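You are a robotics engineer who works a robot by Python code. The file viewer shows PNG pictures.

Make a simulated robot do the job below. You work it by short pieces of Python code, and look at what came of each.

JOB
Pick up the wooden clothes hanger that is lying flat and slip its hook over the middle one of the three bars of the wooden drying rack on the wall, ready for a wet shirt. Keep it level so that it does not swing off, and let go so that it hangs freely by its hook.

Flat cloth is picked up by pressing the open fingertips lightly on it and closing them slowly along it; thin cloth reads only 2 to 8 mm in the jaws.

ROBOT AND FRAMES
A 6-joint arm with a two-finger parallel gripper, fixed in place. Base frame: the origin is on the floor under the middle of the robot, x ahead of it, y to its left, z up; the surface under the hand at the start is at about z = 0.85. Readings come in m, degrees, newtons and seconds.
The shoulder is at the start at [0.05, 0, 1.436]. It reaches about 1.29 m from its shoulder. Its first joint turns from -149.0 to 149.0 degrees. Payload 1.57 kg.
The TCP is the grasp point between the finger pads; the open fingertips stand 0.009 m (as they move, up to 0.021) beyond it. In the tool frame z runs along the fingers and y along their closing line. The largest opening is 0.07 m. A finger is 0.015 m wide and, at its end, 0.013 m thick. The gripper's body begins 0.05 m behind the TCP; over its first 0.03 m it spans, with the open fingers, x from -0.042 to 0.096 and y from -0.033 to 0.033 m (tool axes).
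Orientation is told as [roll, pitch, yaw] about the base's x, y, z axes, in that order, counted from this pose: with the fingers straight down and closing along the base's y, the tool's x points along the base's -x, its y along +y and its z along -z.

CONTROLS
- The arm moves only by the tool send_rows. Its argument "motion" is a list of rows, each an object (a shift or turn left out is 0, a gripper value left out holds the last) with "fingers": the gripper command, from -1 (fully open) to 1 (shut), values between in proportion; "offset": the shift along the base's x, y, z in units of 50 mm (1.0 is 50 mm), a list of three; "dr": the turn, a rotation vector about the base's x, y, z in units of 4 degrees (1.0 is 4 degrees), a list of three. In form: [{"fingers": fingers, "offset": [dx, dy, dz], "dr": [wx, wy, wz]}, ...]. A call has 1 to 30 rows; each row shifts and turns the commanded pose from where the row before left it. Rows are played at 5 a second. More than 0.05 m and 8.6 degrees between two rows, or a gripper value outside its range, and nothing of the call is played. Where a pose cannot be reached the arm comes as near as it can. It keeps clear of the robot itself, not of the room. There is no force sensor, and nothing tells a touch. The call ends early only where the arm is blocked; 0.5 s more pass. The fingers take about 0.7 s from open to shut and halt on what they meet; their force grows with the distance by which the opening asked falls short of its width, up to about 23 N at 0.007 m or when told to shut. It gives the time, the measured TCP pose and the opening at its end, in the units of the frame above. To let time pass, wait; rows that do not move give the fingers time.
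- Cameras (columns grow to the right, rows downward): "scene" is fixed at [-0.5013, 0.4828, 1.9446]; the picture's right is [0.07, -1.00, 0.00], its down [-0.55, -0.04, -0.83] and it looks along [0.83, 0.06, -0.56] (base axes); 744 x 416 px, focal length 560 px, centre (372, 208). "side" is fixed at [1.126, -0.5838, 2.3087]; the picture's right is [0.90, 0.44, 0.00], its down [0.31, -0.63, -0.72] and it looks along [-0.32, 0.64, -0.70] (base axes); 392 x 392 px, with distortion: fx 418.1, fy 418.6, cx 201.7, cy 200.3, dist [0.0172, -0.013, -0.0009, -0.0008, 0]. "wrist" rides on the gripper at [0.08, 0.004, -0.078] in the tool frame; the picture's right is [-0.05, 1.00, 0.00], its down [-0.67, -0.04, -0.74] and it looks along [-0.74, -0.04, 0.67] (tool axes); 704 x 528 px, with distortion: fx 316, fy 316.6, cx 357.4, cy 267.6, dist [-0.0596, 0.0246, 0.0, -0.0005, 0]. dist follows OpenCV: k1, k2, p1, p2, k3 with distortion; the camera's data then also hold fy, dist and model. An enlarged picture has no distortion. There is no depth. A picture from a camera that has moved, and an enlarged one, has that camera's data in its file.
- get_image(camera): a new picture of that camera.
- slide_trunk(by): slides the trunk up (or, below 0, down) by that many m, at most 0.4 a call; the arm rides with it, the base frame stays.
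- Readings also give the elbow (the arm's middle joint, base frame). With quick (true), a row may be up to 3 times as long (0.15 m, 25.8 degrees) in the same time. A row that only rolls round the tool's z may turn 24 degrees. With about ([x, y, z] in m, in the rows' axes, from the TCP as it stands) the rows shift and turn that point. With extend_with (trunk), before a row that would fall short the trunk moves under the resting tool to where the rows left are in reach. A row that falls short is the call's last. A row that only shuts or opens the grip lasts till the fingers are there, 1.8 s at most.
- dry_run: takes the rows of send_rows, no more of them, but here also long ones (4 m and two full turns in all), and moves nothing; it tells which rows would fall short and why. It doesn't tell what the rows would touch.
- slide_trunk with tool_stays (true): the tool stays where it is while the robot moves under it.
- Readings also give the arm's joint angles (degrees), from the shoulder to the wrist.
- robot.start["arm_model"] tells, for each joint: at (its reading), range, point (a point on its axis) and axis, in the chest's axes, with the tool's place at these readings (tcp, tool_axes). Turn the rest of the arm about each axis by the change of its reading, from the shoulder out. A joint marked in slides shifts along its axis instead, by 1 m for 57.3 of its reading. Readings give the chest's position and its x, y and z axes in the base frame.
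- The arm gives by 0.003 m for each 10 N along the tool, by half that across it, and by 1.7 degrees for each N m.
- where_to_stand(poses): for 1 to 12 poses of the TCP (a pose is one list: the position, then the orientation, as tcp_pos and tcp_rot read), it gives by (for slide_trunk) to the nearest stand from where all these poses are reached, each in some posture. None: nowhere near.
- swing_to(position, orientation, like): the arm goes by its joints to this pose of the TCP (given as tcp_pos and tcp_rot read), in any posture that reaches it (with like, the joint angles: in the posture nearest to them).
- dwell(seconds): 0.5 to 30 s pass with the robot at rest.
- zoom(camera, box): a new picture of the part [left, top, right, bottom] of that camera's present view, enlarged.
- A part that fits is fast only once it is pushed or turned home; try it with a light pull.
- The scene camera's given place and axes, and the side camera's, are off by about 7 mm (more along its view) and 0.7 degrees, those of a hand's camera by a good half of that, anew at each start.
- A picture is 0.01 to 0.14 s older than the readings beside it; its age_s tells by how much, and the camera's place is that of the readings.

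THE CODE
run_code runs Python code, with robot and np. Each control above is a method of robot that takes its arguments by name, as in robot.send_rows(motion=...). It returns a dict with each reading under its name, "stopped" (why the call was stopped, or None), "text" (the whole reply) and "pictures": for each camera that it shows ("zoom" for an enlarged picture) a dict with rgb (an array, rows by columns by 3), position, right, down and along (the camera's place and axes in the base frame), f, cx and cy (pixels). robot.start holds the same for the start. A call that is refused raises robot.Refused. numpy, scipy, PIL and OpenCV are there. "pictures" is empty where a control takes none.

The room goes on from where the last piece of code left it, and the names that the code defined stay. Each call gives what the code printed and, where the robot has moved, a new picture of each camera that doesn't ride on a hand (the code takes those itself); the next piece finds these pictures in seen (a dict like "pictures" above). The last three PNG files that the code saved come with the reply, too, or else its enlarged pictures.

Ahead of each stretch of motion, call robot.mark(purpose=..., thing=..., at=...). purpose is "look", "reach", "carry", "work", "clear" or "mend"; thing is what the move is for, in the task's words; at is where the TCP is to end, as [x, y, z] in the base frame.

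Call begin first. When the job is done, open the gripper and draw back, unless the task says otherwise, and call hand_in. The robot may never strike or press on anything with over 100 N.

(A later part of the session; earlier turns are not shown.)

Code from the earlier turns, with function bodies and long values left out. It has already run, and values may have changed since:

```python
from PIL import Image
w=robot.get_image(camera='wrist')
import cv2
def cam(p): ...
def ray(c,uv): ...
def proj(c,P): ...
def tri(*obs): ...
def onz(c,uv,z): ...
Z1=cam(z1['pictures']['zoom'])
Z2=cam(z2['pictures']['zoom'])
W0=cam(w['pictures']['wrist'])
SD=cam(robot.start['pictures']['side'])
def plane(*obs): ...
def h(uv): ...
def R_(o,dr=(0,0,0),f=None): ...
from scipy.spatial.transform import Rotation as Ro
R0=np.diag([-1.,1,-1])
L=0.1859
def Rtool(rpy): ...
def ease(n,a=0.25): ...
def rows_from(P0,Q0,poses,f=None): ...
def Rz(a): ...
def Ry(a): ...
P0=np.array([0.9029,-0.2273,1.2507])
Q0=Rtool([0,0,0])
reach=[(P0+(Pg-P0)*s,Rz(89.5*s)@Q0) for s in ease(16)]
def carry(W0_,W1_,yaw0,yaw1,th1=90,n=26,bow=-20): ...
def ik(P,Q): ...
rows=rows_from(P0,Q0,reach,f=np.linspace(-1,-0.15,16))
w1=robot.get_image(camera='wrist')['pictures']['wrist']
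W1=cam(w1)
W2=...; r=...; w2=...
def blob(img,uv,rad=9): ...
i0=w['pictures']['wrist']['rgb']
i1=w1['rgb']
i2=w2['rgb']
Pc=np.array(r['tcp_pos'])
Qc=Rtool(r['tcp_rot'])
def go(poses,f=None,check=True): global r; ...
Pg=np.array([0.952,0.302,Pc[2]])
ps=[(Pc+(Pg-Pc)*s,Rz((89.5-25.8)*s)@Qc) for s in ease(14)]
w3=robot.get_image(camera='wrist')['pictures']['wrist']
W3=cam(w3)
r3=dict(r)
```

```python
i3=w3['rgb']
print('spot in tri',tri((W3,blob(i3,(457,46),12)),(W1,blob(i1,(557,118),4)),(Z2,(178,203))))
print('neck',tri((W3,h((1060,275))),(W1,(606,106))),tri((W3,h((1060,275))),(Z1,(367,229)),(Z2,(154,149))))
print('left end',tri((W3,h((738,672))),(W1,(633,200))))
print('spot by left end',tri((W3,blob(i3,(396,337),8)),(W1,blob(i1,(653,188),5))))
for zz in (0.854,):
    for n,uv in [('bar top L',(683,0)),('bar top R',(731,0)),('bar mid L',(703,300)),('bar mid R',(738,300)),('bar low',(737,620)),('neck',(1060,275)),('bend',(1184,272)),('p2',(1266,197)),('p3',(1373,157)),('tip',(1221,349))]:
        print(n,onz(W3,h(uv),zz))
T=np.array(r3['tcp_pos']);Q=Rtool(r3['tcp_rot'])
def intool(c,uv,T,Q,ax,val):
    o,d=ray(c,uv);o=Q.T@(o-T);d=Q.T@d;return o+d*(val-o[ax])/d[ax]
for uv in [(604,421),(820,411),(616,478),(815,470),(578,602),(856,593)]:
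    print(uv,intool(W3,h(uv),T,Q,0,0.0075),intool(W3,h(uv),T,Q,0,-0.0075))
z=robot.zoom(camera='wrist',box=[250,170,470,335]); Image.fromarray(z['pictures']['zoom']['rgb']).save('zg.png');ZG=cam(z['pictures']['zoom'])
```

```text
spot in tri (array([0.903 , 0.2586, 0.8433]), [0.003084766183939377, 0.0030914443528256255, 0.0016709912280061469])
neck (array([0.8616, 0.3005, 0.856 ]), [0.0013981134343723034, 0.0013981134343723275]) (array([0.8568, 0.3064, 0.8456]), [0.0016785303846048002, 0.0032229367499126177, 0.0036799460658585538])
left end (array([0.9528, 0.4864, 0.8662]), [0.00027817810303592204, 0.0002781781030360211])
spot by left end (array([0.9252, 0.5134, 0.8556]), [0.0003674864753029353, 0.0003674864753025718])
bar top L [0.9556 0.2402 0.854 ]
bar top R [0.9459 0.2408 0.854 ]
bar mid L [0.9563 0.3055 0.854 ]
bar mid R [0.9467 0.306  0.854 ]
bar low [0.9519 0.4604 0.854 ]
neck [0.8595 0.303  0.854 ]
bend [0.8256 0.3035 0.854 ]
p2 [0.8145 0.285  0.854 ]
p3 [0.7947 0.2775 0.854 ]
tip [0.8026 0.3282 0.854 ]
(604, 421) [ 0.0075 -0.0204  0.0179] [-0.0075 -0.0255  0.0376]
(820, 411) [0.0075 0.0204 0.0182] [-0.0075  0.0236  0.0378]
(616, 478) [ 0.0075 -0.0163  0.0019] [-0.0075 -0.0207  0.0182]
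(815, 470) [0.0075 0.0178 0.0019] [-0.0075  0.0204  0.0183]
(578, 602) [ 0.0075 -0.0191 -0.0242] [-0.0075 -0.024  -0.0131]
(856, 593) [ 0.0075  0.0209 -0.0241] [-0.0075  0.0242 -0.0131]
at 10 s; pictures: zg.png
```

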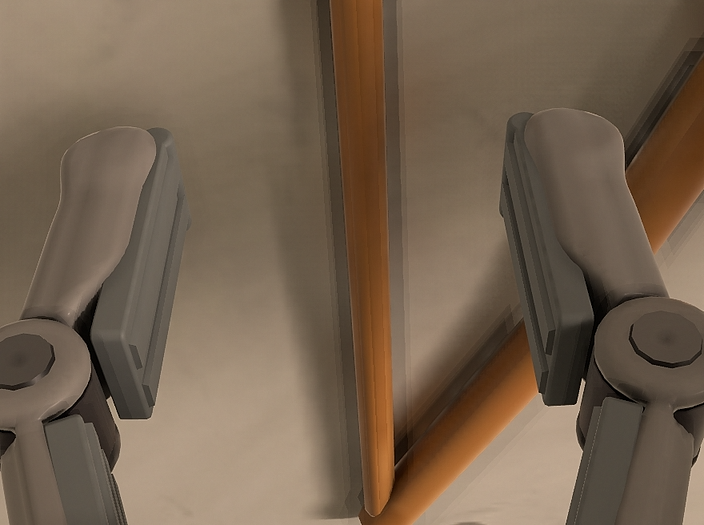

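```python
from scipy.optimize import least_squares
# find matching spots among the views by their place on the surface
views=[(W0,i0),(W1,i1),(W2,i2),(W3,i3)]
seeds=[(0,(531,97)),(0,(513,167)),(0,(563,87)),(0,(675,179)),(0,(494,219)),(1,(529,88)),(3,(457,46)),(3,(69,209)),(3,(396,337)),(3,(178,275))]
tracks=[]
for vi,uv in seeds:
    Pp=onz(views[vi][0],blob(views[vi][1],uv,7),0.846)
    print(Pp,[tuple(proj(c,Pp)[0].round(0)) for c,_ in views])
vis=np.hstack([i0,i1]);vis=np.vstack([vis,np.hstack([i2,i3])]).copy()
for k,(vi,uv) in enumerate(seeds):
    Pp=onz(views[vi][0],blob(views[vi][1],uv,7),0.846)
    for j,(c,_) in enumerate(views):
        u,v=proj(c,Pp)[0]
        if 0<u<704 and 0<v<528:
            p=(int(u+704*(j%2)),int(v+528*(j//2)));cv2.circle(vis,p,11,(0,255,0),1);cv2.putText(vis,str(k),(p[0]+11,p[1]),0,0.5,(0,0,255))
Image.fromarray(vis).save('vis.png')
```

```text
[1.0027 0.0194 0.846 ] [(np.float64(531.0), np.float64(97.0)), (np.float64(391.0), np.float64(115.0)), (np.float64(418.0), np.float64(270.0)), (np.float64(66494.0), np.float64(259800.0))]
[1.1158 0.027  0.846 ] [(np.float64(513.0), np.float64(167.0)), (np.float64(365.0), np.float64(177.0)), (np.float64(369.0), np.float64(336.0)), (np.float64(2063301.0), np.float64(2888193.0))]
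[0.9914 0.0614 0.846 ] [(np.float64(563.0), np.float64(87.0)), (np.float64(419.0), np.float64(119.0)), (np.float64(468.0), np.float64(275.0)), (np.float64(22697889316.0), np.float64(100326496712.0))]
[1.1522 0.3274 0.846 ] [(np.float64(675.0), np.float64(179.0)), (np.float64(489.0), np.float64(241.0)), (np.float64(546.0), np.float64(387.0)), (np.float64(59.0), np.float64(195.0))]
[1.2312 0.0241 0.846 ] [(np.float64(494.0), np.float64(219.0)), (np.float64(340.0), np.float64(224.0)), (np.float64(331.0), np.float64(376.0)), (np.float64(15533077.0), np.float64(13078818.0))]
[0.8899 0.1841 0.846 ] [(np.float64(718.0), np.float64(-21.0)), (np.float64(530.0), np.float64(88.0)), (np.float64(683.0), np.float64(235.0)), (np.float64(590.0), np.float64(-378.0))]
[0.9023 0.2603 0.846 ] [(np.float64(789.0), np.float64(-19.0)), (np.float64(561.0), np.float64(118.0)), (np.float64(722.0), np.float64(271.0)), (np.float64(461.0), np.float64(45.0))]
[1.1542 0.3388 0.846 ] [(np.float64(680.0), np.float64(180.0)), (np.float64(492.0), np.float64(243.0)), (np.float64(550.0), np.float64(389.0)), (np.float64(69.0), np.float64(209.0))]
[0.9237 0.5263 0.846 ] [(np.float64(1213.0), np.float64(-94.0)), (np.float64(656.0), np.float64(188.0)), (np.float64(852.0), np.float64(345.0)), (np.float64(396.0), np.float64(337.0))]
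[1.1111 0.4113 0.846 ] [(np.float64(747.0), np.float64(154.0)), (np.float64(533.0), np.float64(239.0)), (np.float64(610.0), np.float64(385.0)), (np.float64(178.0), np.float64(275.0))]
at 10 s; pictures: vis.png
```

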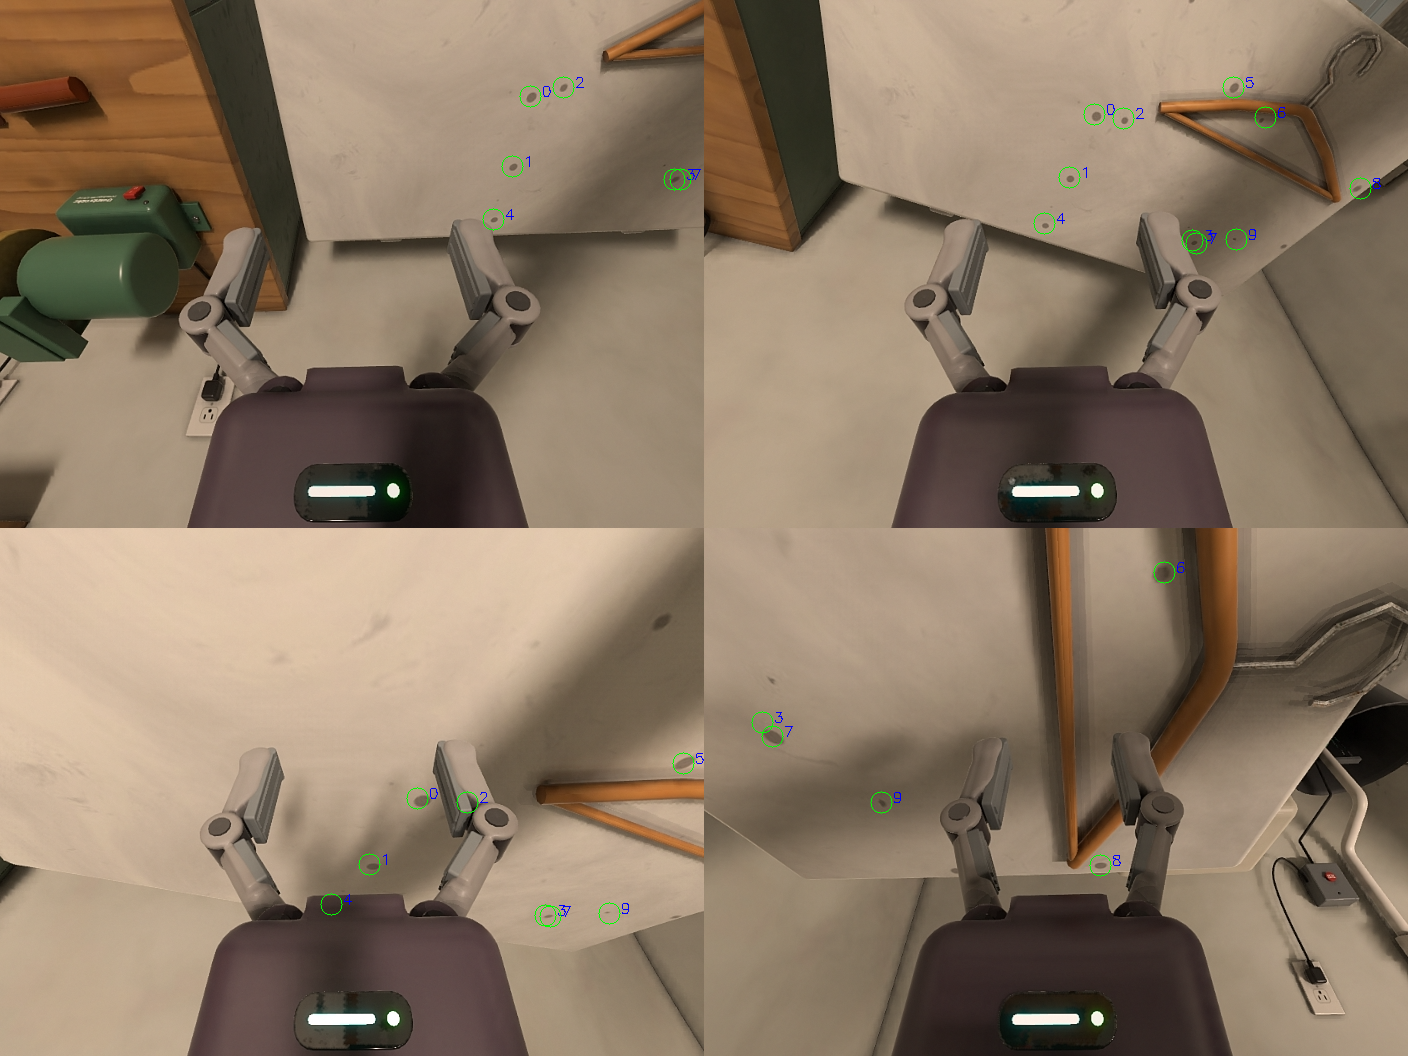

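```python
obs={0:{0:(531,97),1:(392,116),2:(422,273)},1:{0:(513,167),1:(366,179),2:(373,338)},2:{0:(563,87),1:(420,120)},
3:{0:(675,179),1:(490,243),2:(548,388),3:(69,209)},4:{0:(494,219),1:(341,226)},5:{1:(529,88),2:(685,235)},6:{1:(557,119),3:(457,46)},8:{1:(653,188),3:(396,337)},9:{1:(531,239),2:(608,385),3:(178,275)}}
O={k:{j:blob(views[j][1],uv,(12 if (j==3 and k in(3,6)) or (j==2 and k in(0,5)) else 3 if k in(6,9) else 6)) for j,uv in v.items()} for k,v in obs.items()}
def adj(c,p):
    M=np.stack([c['right'],c['down'],c['along']],1);M2=M@Ro.from_rotvec(p[3:6]).as_matrix()
    d=dict(c);d['position']=c['position']+M@p[:3];d['right'],d['down'],d['along']=M2.T;return d
keys=list(O)
X0=np.array([onz(views[list(O[k])[0]][0],list(O[k].values())[0],0.846)[:2] for k in keys])
def res(x):
    out=[x[:3]/0.003,x[3:6]/0.006,x[7:31]/np.tile([.0005]*3+[.0015]*3,4)]
    cs=[adj(adj(views[j][0],x[:6]),x[7+6*j:13+6*j]) for j in range(4)]
    for i,k in enumerate(keys):
        for j,uv in O[k].items(): out.append((proj(cs[j],[*x[31+2*i:33+2*i],x[6]])[0]-uv)/0.5)
    return np.concatenate(out)
s=least_squares(res,np.r_[np.zeros(6),0.846,np.zeros(24),X0.ravel()],x_scale=0.001)
sd=np.sqrt(np.diag(np.linalg.inv(s.jac.T@s.jac)))
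print(s.x[:7],sd[:7],s.cost);wc=s.x[:6]
W3a=adj(W3,wc)
for uv in [(604,421),(820,411)]: print(intool(W3a,h(uv),T,Q,0,0.0075),intool(W3a,h(uv),T,Q,1,np.sign(uv[0]-700)*0.0203))
for n,uv in [('bar top',(707,0)),('bar mid',(720.5,300)),('bar low',(737,620)),('neck',(1060,275))]: print(n,onz(W3a,h(uv),s.x[6]+0.008))
```

```text
[-0.0028 -0.0026 -0.0029 -0.0069  0.0065  0.0017  0.8467] [0.0016 0.0025 0.0023 0.0021 0.0039 0.0034 0.0032] 24.28364032995931
[ 0.0075 -0.0233  0.0217] [ 0.0164 -0.0203  0.0102]
[0.0075 0.0194 0.022 ] [0.0032 0.0203 0.0275]
bar top [0.9524 0.2376 0.8547]
bar mid [0.9529 0.3028 0.8547]
bar low [0.9528 0.4591 0.8547]
neck [0.8607 0.2999 0.8547]
at 10 s; pictures: none, as the robot has not moved
```

```python
robot.mark(purpose='reach',thing='wooden clothes hanger',at=[0.953,0.301,0.868])
r=robot.slide_trunk(by=-0.064);print(r['text'])
w4=robot.get_image(camera='wrist')['pictures']['wrist'];W4=cam(w4);i4=w4['rgb'];Image.fromarray(i4).resize((1408,1056),Image.LANCZOS).save('w4.png');r4=dict(r)
```

```text
time: 11.1
tcp_pos: [0.9528, 0.3013, 0.8752]
tcp_rot: [0.2, 0.0, 89.8]
opening: 0.0405
joint angles: [-18.4, 0.0, 11.9, 15.1, 0.1, -90.1, -71.3]
elbow: [0.8591, 0.2662, 1.0609]
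trunk travel left (down, up): [-0.557, 0.413]
chest position: [-0.0001, 0.0003, 1.0614]
chest axes: [[1.0, 0.0, 0.0], [0.0, 1.0, 0.0], [0.0, 0.0, 1.0]]
at 11 s; pictures: scene, side, w4.png
```

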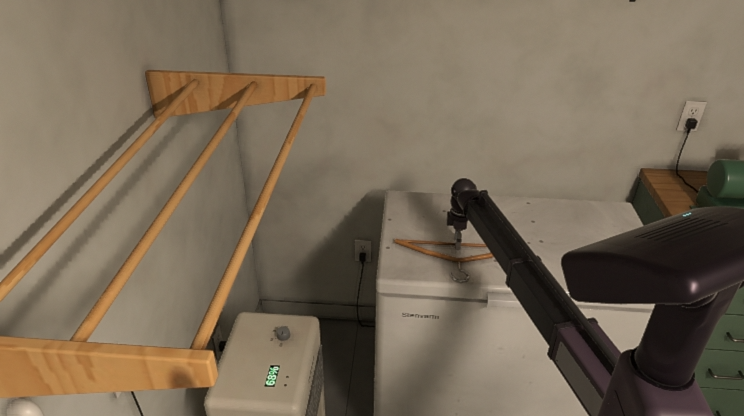

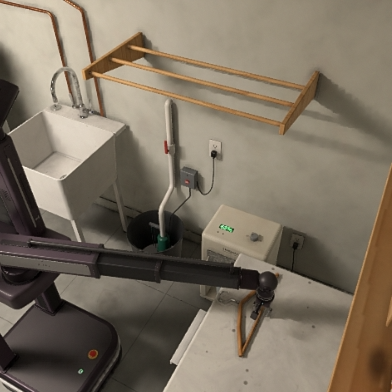

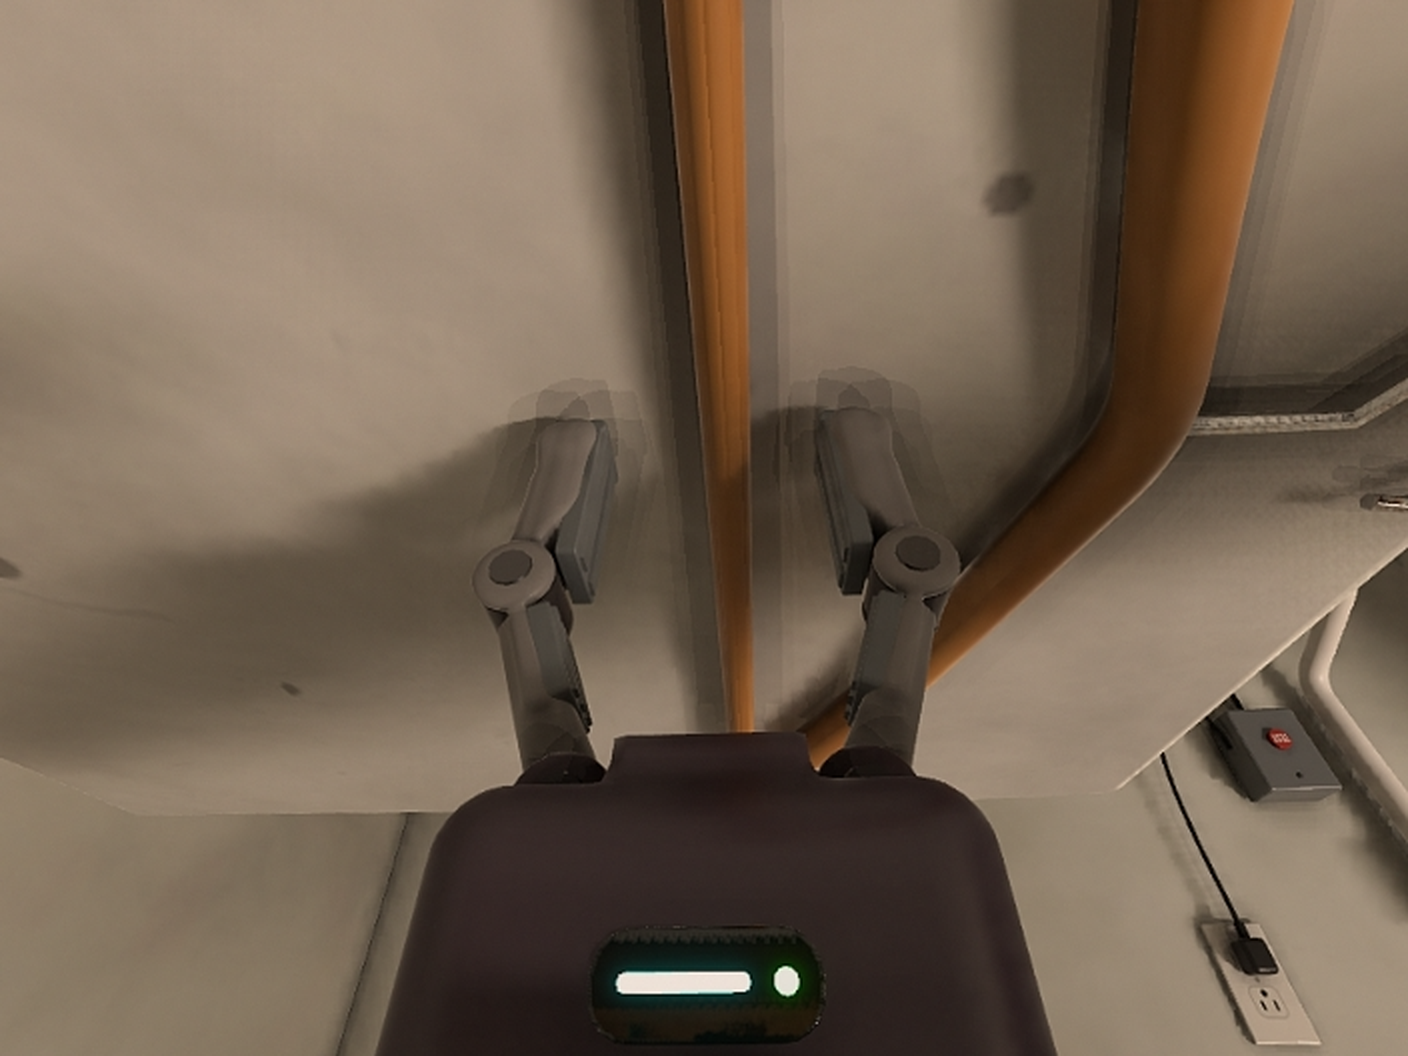

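```python
for a,b in ((W3,W4),(adj(W3,wc),adj(W4,wc))):
    print('spot6',tri((a,blob(i3,(457,46),13)),(b,blob(i4,(504,96),17))))
    print('spot9',tri((a,blob(i3,(178,275),6)),(b,blob(i4,(145,344),8))))
    print('neck',tri((a,h((1060,275))),(b,h((1196,425)))))
    print('bend',tri((a,h((1184,272))),(b,h((1357,420)))))
    print('tip',tri((a,h((1221,349))),(b,h((1374,501)))))
    for n,uv in [('bar top L',(666,0)),('bar top R',(743,0)),('bar mid L',(700,440)),('bar mid R',(750,440))]: print(n,onz(b,h(uv),0.855))
```

```text
spot6 (array([0.9029, 0.259 , 0.8518]), [0.00022540502848955308, 0.00022540502848957442])
spot9 (array([1.1067, 0.4067, 0.8503]), [0.0002604886451571664, 0.0002604886451573908])
neck (array([0.8638, 0.2977, 0.8631]), [0.0009040833128400256, 0.0009040833128399203])
bend (array([0.8302, 0.3   , 0.8603]), [0.00037616217783783775, 0.00037616217783786264])
tip (array([0.805 , 0.3265, 0.8567]), [7.22880586605466e-05, 7.228805866062174e-05])
bar top L [0.9547 0.2328 0.855 ]
bar top R [0.9453 0.2334 0.855 ]
bar mid L [0.9558 0.3024 0.855 ]
bar mid R [0.9458 0.303  0.855 ]
spot6 (array([0.9037, 0.2565, 0.8498]), [0.00030108031072767857, 0.0003010803107276982])
spot9 (array([1.1081, 0.4044, 0.8507]), [1.500977117397326e-05, 1.5009771174118707e-05])
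neck (array([0.8647, 0.2949, 0.863 ]), [0.0009717643816652703, 0.0009717643816651614])
bend (array([0.8309, 0.297 , 0.8606]), [0.0004784907461100081, 0.00047849074610999414])
tip (array([0.8056, 0.3235, 0.8574]), [1.4560507235747795e-05, 1.456050723605678e-05])
bar top L [0.9568 0.2295 0.855 ]
bar top R [0.9473 0.2301 0.855 ]
bar mid L [0.9576 0.2995 0.855 ]
bar mid R [0.9475 0.3001 0.855 ]
at 11 s; pictures: none, as the robot has not moved
```

```python
robot.mark(purpose='reach',thing='wooden clothes hanger',at=[0.953,0.301,0.8715])
r=robot.slide_trunk(by=-0.0035);print(r['tcp_pos'])
r=robot.send_rows(motion=[{'fingers':0.25},{'fingers':0.6},{'fingers':1.0}]);print(r['text'])
w5=robot.get_image(camera='wrist')['pictures']['wrist'];W5=cam(w5);i5=w5['rgb'];Image.fromarray(i5).resize((1408,1056),Image.LANCZOS).save('w5.png');r5=dict(r)
```

```text
[0.9529, 0.3013, 0.8712]
time: 13.1
tcp_pos: [0.9528, 0.3012, 0.8716]
tcp_rot: [0.2, 0.0, 89.8]
opening: 0.0102
joint angles: [-18.4, 0.0, 11.9, 15.1, 0.1, -90.1, -71.4]
elbow: [0.8564, 0.2713, 1.0572]
joints allow a turn about the tool's z of: [240.0, -100.0]
trunk travel left (down, up): [-0.553, 0.417]
chest position: [-0.0, 0.0009, 1.0582]
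chest axes: [[1.0, 0.0, 0.0], [0.0, 1.0, 0.0], [0.0, 0.0, 1.0]]
at 13 s; pictures: scene, side, w5.png
```

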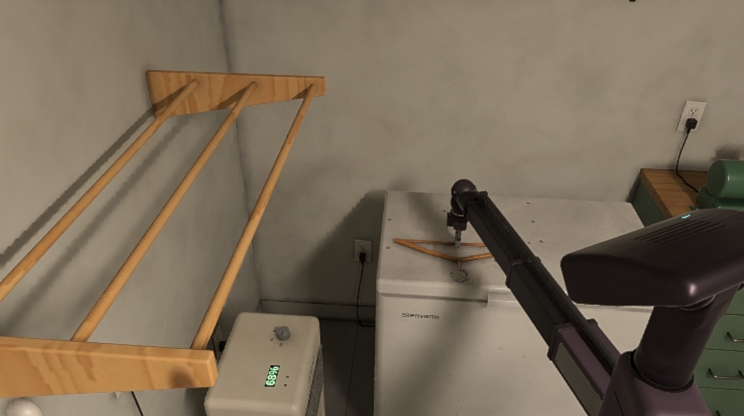

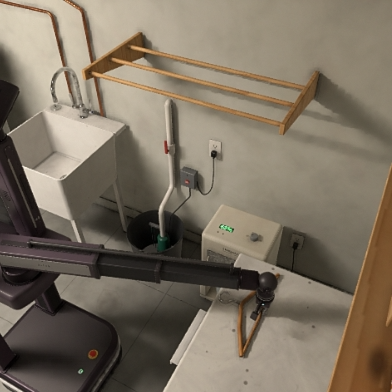

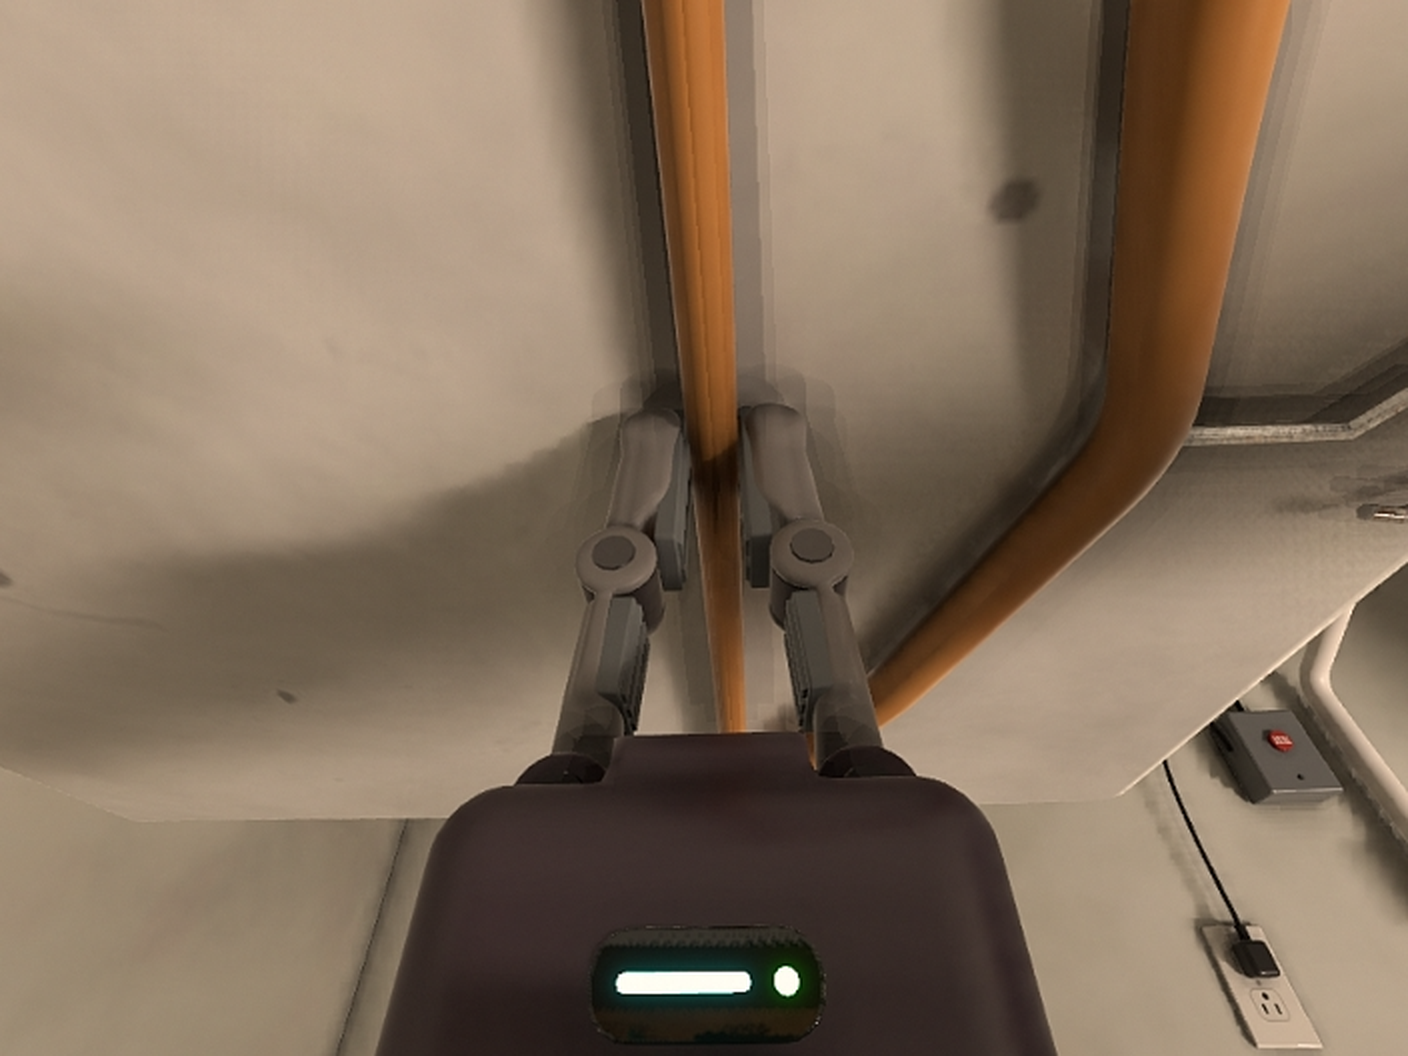

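```python
robot.mark(purpose='carry',thing='wooden clothes hanger',at=[0.953,0.301,1.021])
r=robot.slide_trunk(by=0.15);print(r['text'])
w6=robot.get_image(camera='wrist')['pictures']['wrist'];W6=cam(w6);i6=w6['rgb'];Image.fromarray(i6).resize((1408,1056),Image.LANCZOS).save('w6.png');r6=dict(r)
```

```text
time: 15.3
tcp_pos: [0.9536, 0.3016, 1.022]
tcp_rot: [0.1, 0.0, 89.8]
opening: 0.0102
joint angles: [-18.4, 0.0, 11.9, 15.1, 0.1, -90.0, -71.4]
elbow: [0.857, 0.2706, 1.2074]
trunk travel left (down, up): [-0.703, 0.267]
chest position: [0.001, 0.0006, 1.2083]
chest axes: [[1.0, 0.0, -0.0002], [0.0, 1.0, -0.0001], [0.0002, 0.0001, 1.0]]
at 15 s; pictures: scene, side, w6.png
```

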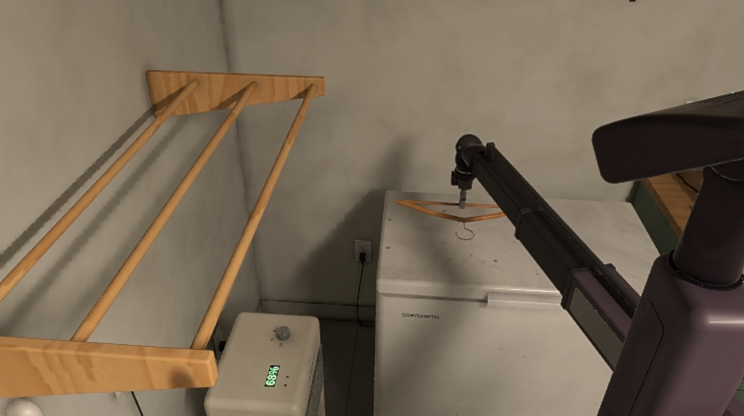

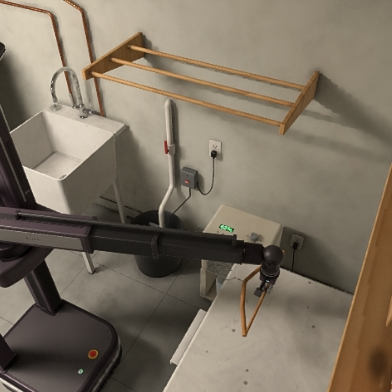

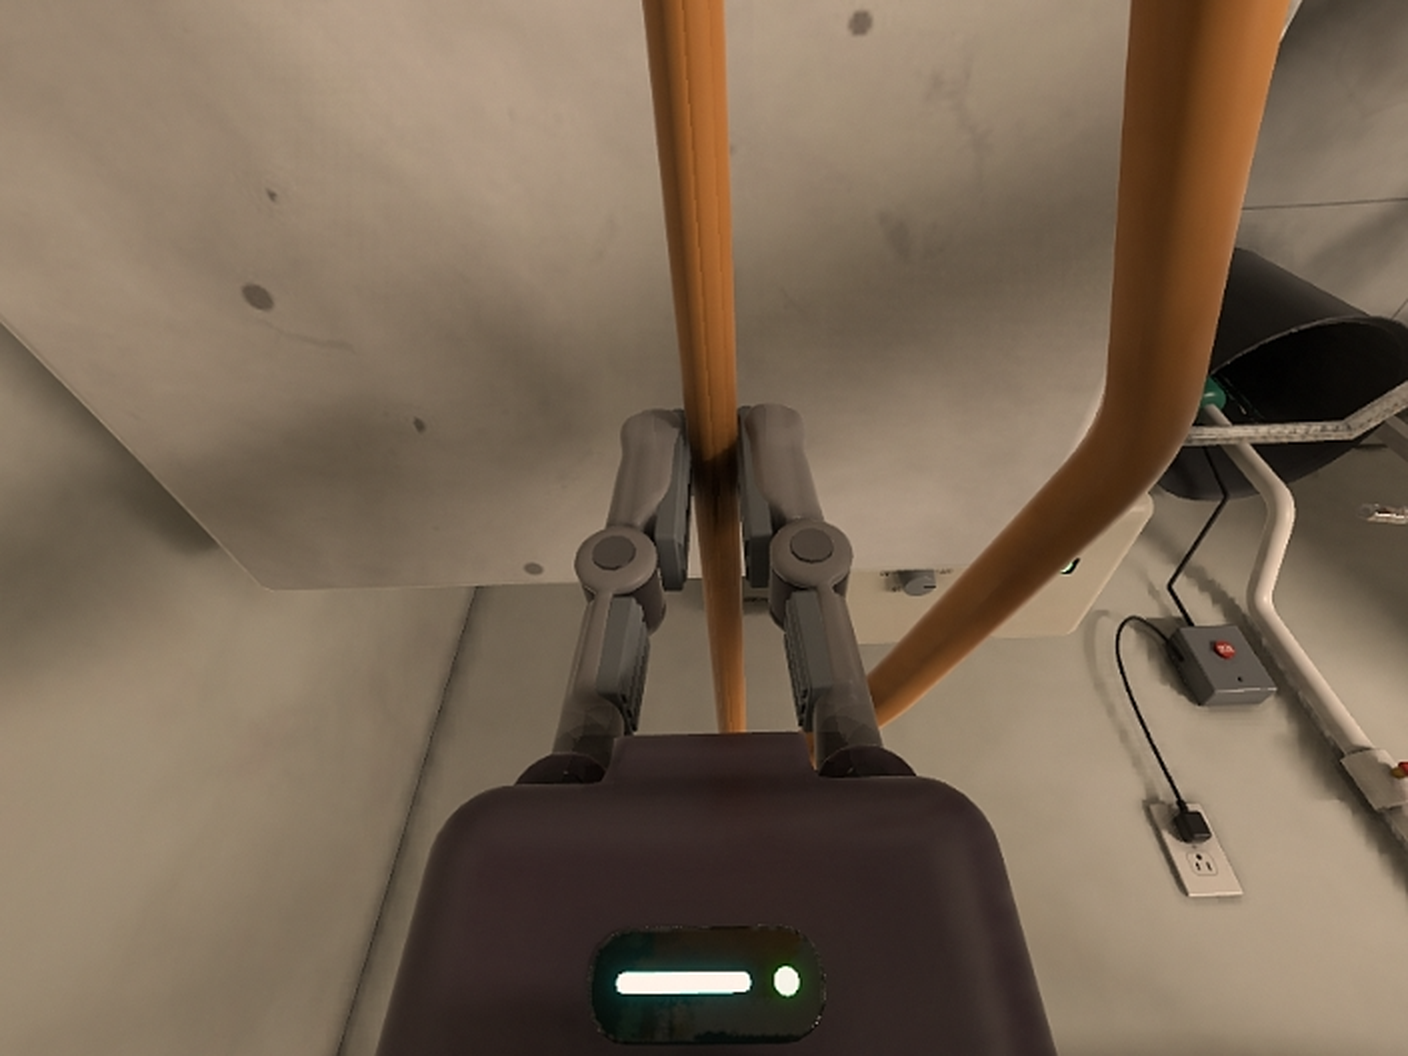

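```python
Pc=np.array(r['tcp_pos']);Qc=Rtool(r['tcp_rot']);Wc=Pc-L*Qc[:,2]
c=carry(Wc,np.array([0.335,0.818,Wc[2]]),-0.2,0,n=28,bow=-25)
robot.mark(purpose='carry',thing='wooden clothes hanger',at=[float(x) for x in c[-1][0]])
ok=go(c)
w7=robot.get_image(camera='wrist')['pictures']['wrist'];W7=cam(w7);i7=w7['rgb'];Image.fromarray(i7).resize((1408,1056),Image.LANCZOS).save('w7.png');r7=dict(r)
```

```text
Traceback (most recent call last):
  File "code18", line 5, in <module>
    ok=go(c)
  File "code10", line 8, in go
    r=robot.send_rows(motion=rows);print(r['text'])
Refused: row 8 steps farther than a row can; nothing moved
at 15 s; pictures: scene, side
```

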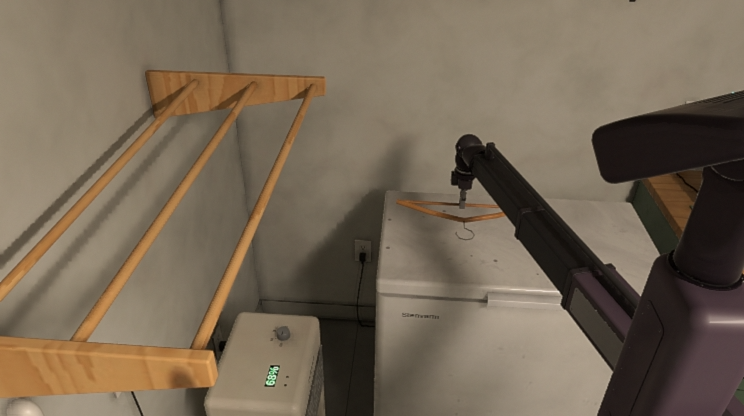

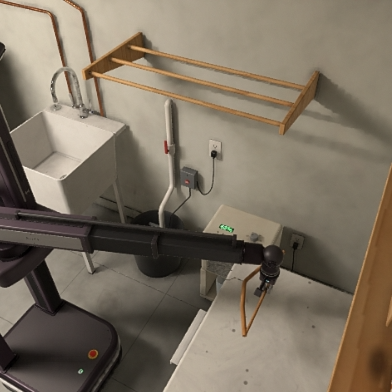

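```python
def cpose(s,W0_,W1_,yaw0,yaw1,bow):
    Q=Rz(yaw0+(yaw1-yaw0)*s+bow*np.sin(np.pi*s))@Ry(90*s)@Rz(90)@R0
    return W0_+(W1_-W0_)*s+L*Q[:,2],Q
a=(Wc,np.array([0.335,0.818,Wc[2]]),-0.2,0,-25)
ss=np.linspace(0,1,400);PP=np.array([cpose(s_,*a)[0] for s_ in ss]);arc=np.r_[0,np.cumsum(np.linalg.norm(np.diff(PP,axis=0),axis=1))]
c=[cpose(np.interp(e*arc[-1],arc,ss),*a) for e in ease(30,0.18)]
rows=rows_from(Pc,Qc,c);print(arc[-1],max(np.linalg.norm(x['offset'])*.05 for x in rows),max(np.linalg.norm(x['dr'])*4 for x in rows))
robot.mark(purpose='carry',thing='wooden clothes hanger',at=[float(x) for x in c[-1][0]])
ok=go(c)
w7=robot.get_image(camera='wrist')['pictures']['wrist'];W7=cam(w7);i7=w7['rgb'];Image.fromarray(i7).resize((1408,1056),Image.LANCZOS).save('w7.png');r7=dict(r)
```

```text
0.9849195947209108 0.03998892722457901 5.466362080898589
time: 21.7
tcp_pos: [0.1485, 0.8161, 1.2074]
tcp_rot: [90.2, 0.2, 89.8]
opening: 0.0102
joint angles: [-70.7, 0.0, 9.8, 12.3, 90.1, -109.2, 0.2]
elbow: [0.3022, 0.7188, 1.207]
joints allow a turn about the tool's z of: [170.0, -170.0]
trunk travel left (down, up): [-0.703, 0.267]
chest position: [0.0007, 0.0007, 1.2081]
chest axes: [[1.0, 0.0, 0.0001], [0.0, 1.0, -0.0003], [-0.0001, 0.0003, 1.0]]
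at 22 s; pictures: scene, side, w7.png
```

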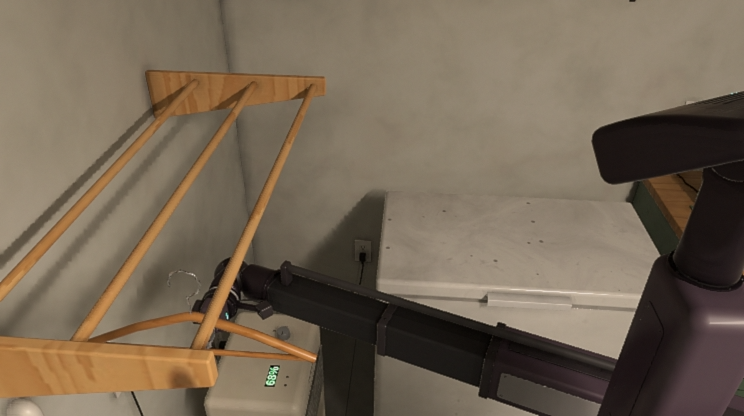

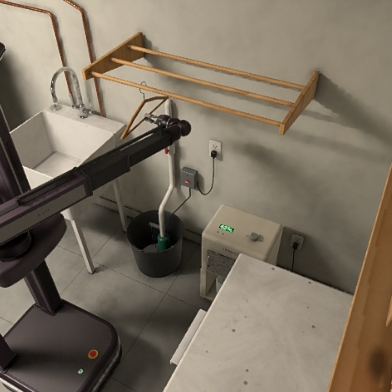

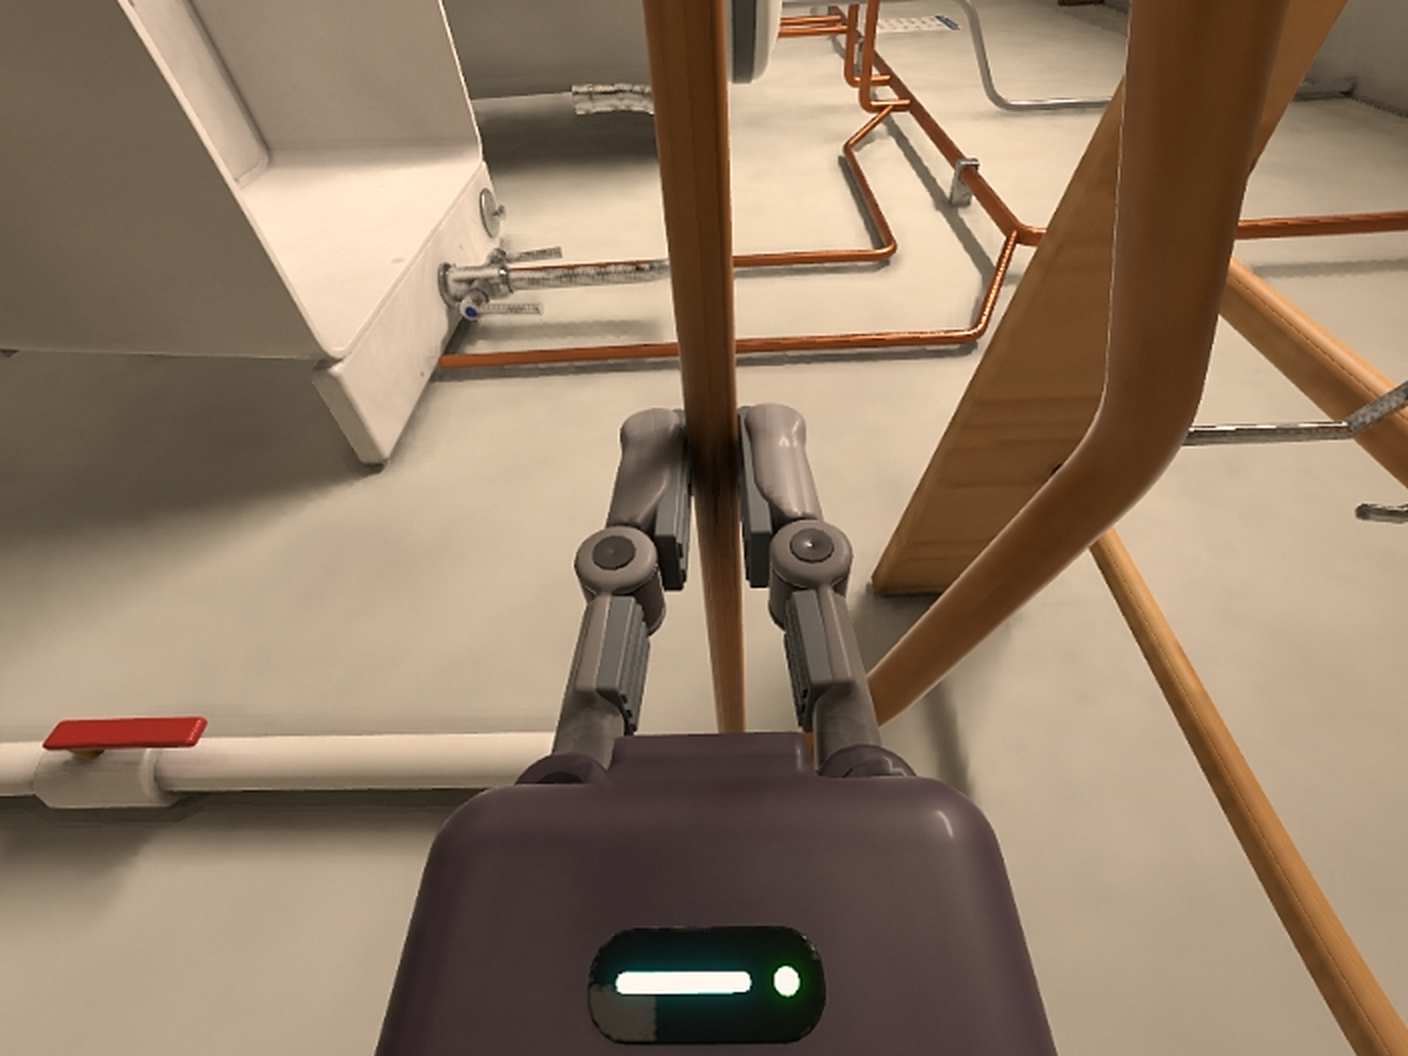

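```python
def zm(camn,box,name,k=2):
    z=robot.zoom(camera=camn,box=box)['pictures']['zoom'];im=Image.fromarray(z['rgb']);im.resize((im.width*k,im.height*k),Image.LANCZOS).save(name);return cam(z),z['rgb']
ZH,iH=zm('scene',[100,245,224,314],'zh.png')
ZI,iI=zm('side',[112,50,178,116],'zi.png')
W7a=adj(W7,wc)
for c in (W7,W7a):
    print('valve',tri((c,h((95,745))),(SD,(166,150))))
    for n,uv in [('mid a',(1240,295)),('mid b',(1400,440)),('in a',(1110,553)),('in b',(1390,1050))]: print(n,onz(c,h(uv),1.427),onz(c,h(uv),1.437))
    T=np.array(r7['tcp_pos']);Q=Rtool(r7['tcp_rot'])
    for n,uv in [('neck',(1190,436)),('bend',(1350,431)),('tip',(1362,512))]: 
        p=intool(c,h(uv),T,Q,2,0.0125);print(n,p,T+Q@p)
```

```text
valve (array([0.0718, 1.0819, 0.8097]), [0.00010870914925573259, 0.00010870914925545941])
mid a [-0.0202  0.875   1.427 ] [-0.0317  0.8813  1.437 ]
mid b [0.0729 0.8769 1.427 ] [0.0657 0.8833 1.437 ]
in a [-0.0059  1.0268  1.427 ] [-0.0168  1.0402  1.437 ]
in b [0.218  1.0246 1.427 ] [0.2176 1.038  1.437 ]
neck [-0.0001  0.0898  0.0125] [0.1363 0.8166 1.2972]
bend [-0.0003  0.1199  0.0125] [0.1364 0.8168 1.3273]
tip [-0.023   0.1381  0.0125] [0.1366 0.8396 1.3455]
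valve (array([0.0737, 1.0782, 0.8126]), [0.0006225054213613856, 0.0006225054213614753])
mid a [-0.019   0.8724  1.427 ] [-0.0303  0.8788  1.437 ]
mid b [0.0741 0.8739 1.427 ] [0.067  0.8804 1.437 ]
in a [-0.003  1.024  1.427] [-0.0136  1.0374  1.437 ]
in b [0.2212 1.0218 1.427 ] [0.2209 1.035  1.437 ]
neck [0.0027 0.0889 0.0125] [0.1363 0.8137 1.2964]
bend [0.0025 0.1196 0.0125] [0.1364 0.814  1.327 ]
tip [-0.0207  0.1385  0.0125] [0.1366 0.8374 1.3459]
at 22 s; pictures: zh.png, zi.png
```

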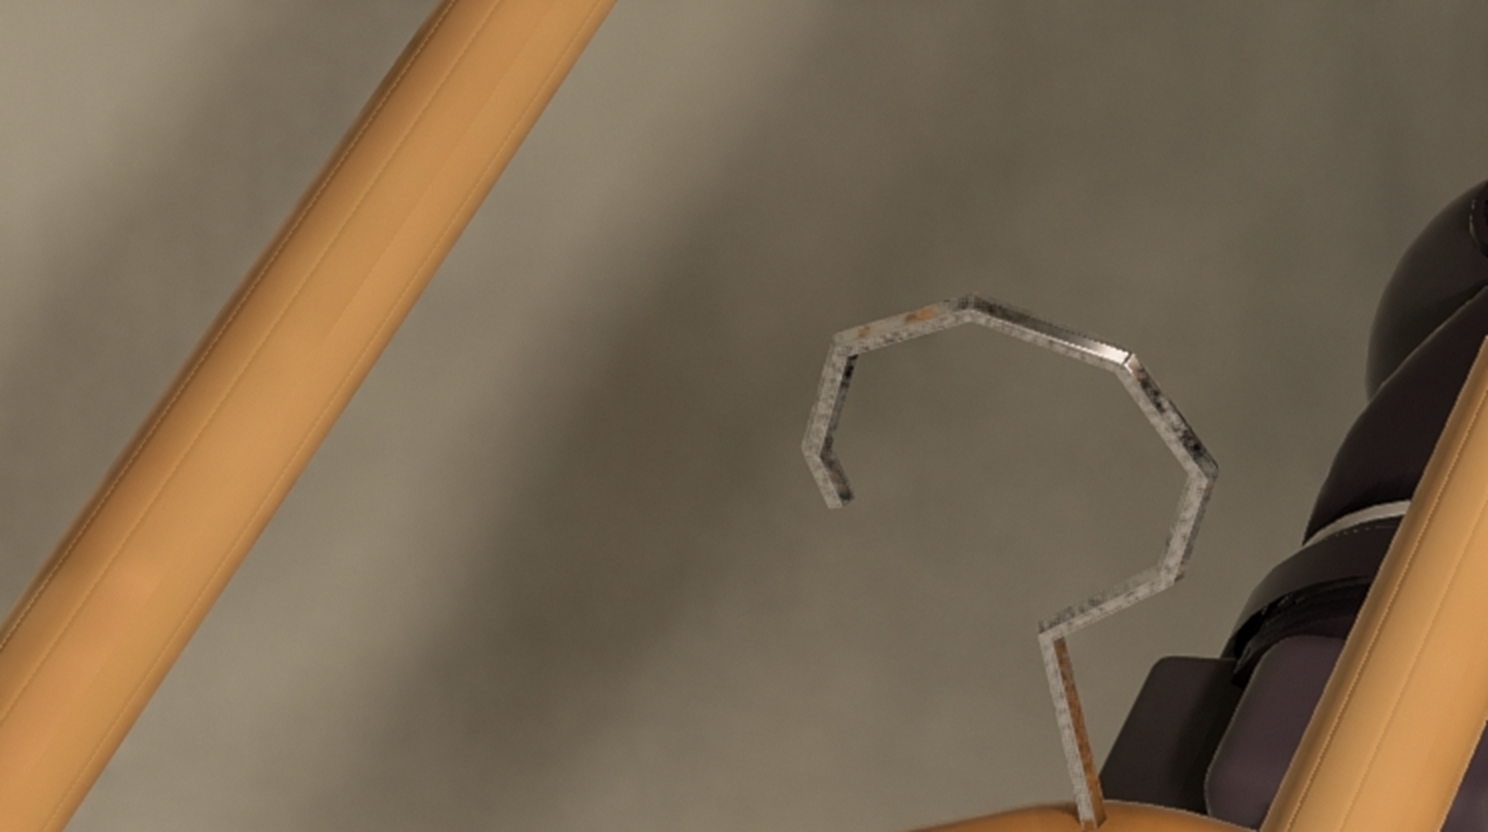

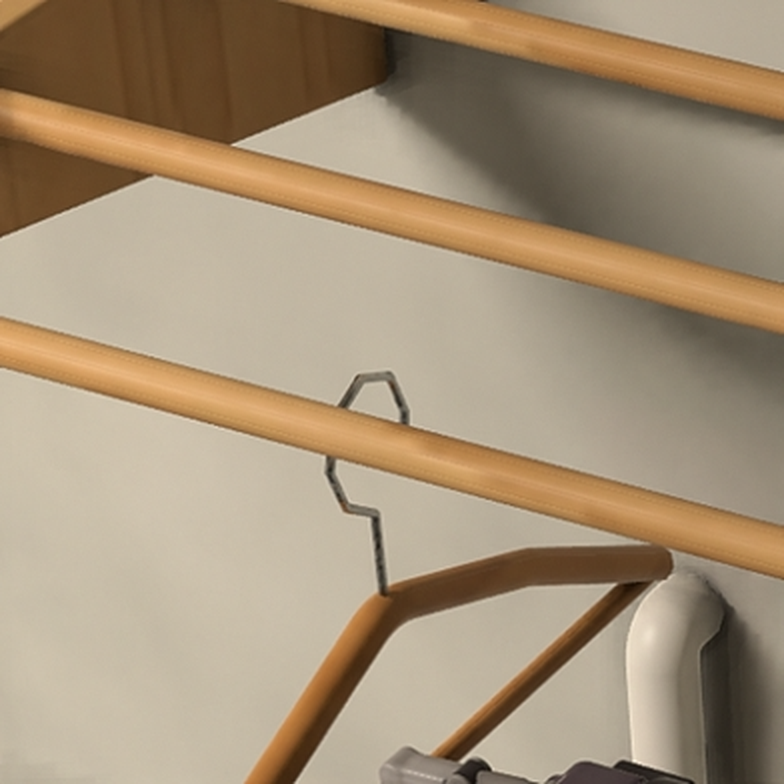

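```python
def onx(c,uv,x):
    o,d=ray(c,uv); return o+d*(x-o[0])/d[0]
hp=[(1093,822),(1051,634),(1170,574),(1205,468),(1128,361),(968,308),(845,344),(816,450),(840,502)]
sp=[(385,593),(376,514),(346,509),(329,466),(340,409),(359,377),(390,376),(406,412)]
for a_,b_ in zip(hp,sp): print(tri((ZH,h(a_)),(ZI,h(b_))))
HK=np.array([onx(ZH,h(p),0.1364) for p in hp]);print(HK)
print('tip-bend',np.linalg.norm(HK[-1]-HK[1]))
# bar from its two edges in both cameras
def barline(x):
    pa=[plane((ZH,h((445,0))),(ZH,h((0,628)))),plane((ZH,h((617,0))),(ZH,h((62,831))))]
    pb=[plane((ZI,h((0,89))),(ZI,h((783,281)))),plane((ZI,h((0,137))),(ZI,h((783,333))))]
    out=[]
    for pp,c in ((pa,ZH),(pb,ZI)):
        n0,n1=pp[0][0],pp[1][0]*np.sign(pp[0][0]@pp[1][0]);n=n0+n1;n/=np.linalg.norm(n);out.append((n,n@c['position'],n0,c['position']))
    P=np.linalg.solve(np.array([out[0][0],out[1][0],[1,0,0]]),[out[0][1],out[1][1],x])
    return P,[abs(o[2]@(P-o[3])) for o in out],out
for x in (0.05,0.1364,0.2): print(barline(x)[:2])
```

```text
(array([0.139 , 0.8232, 1.2957]), [0.00028186936729719393, 0.00028186936729721697])
(array([0.1391, 0.8226, 1.3301]), [0.0003629328966484335, 0.00036293289664791076])
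(array([0.1389, 0.8041, 1.3419]), [0.00011256755227927903, 0.0001125675522794025])
(array([0.1381, 0.7963, 1.3627]), [0.0012194478171848335, 0.0012194478171851275])
(array([0.139 , 0.8046, 1.3809]), [0.002656092618967932, 0.0026560926189676697])
(array([0.1382, 0.8225, 1.3872]), [0.00039043965040650987, 0.0003904396504068143])
(array([0.1395, 0.8408, 1.379 ]), [0.0004081986061099456, 0.0004081986061097386])
(array([0.1398, 0.8486, 1.3602]), [0.0003982134542923377, 0.0003982134542928421])
[[0.1364 0.8216 1.2981]
 [0.1364 0.821  1.3324]
 [0.1364 0.8029 1.3441]
 [0.1364 0.7949 1.363 ]
 [0.1364 0.8019 1.3807]
 [0.1364 0.8214 1.3884]
 [0.1364 0.8389 1.3814]
 [0.1364 0.8465 1.3629]
 [0.1364 0.8451 1.354 ]]
tip-bend 0.032427105047239196
(array([0.05  , 0.874 , 1.4283]), [np.float64(0.008678711388562797), np.float64(0.008746594023570921)])
(array([0.1364, 0.8726, 1.4289]), [np.float64(0.008546169463715487), np.float64(0.00878598363056909)])
(array([0.2   , 0.8715, 1.4293]), [np.float64(0.008448603880147204), np.float64(0.008814978757942809)])
at 22 s; pictures: none, as the robot has not moved
```

```python
robot.mark(purpose='carry',thing='wooden clothes hanger',at=[0.149,0.816,1.274])
r=robot.slide_trunk(by=0.067);print(r['text'])
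w8=robot.get_image(camera='wrist')['pictures']['wrist'];W8=cam(w8);i8=w8['rgb'];Image.fromarray(i8).resize((1408,1056),Image.LANCZOS).save('w8.png');r8=dict(r)
ZJ,iJ=zm('scene',[100,215,224,284],'zj.png')
ZK,iK=zm('side',[108,42,174,108],'zk.png')
```

```text
time: 23.0
tcp_pos: [0.1495, 0.8157, 1.2749]
tcp_rot: [90.2, 0.2, 89.8]
opening: 0.0102
joint angles: [-70.7, 0.0, 9.8, 12.3, 90.2, -109.2, 0.1]
elbow: [0.303, 0.7221, 1.276]
trunk travel left (down, up): [-0.77, 0.2]
chest position: [-0.0014, 0.001, 1.2739]
chest axes: [[1.0, 0.0, 0.0001], [0.0, 1.0, -0.0004], [-0.0001, 0.0004, 1.0]]
at 23 s; pictures: scene, side, w8.png, zj.png, zk.png
```

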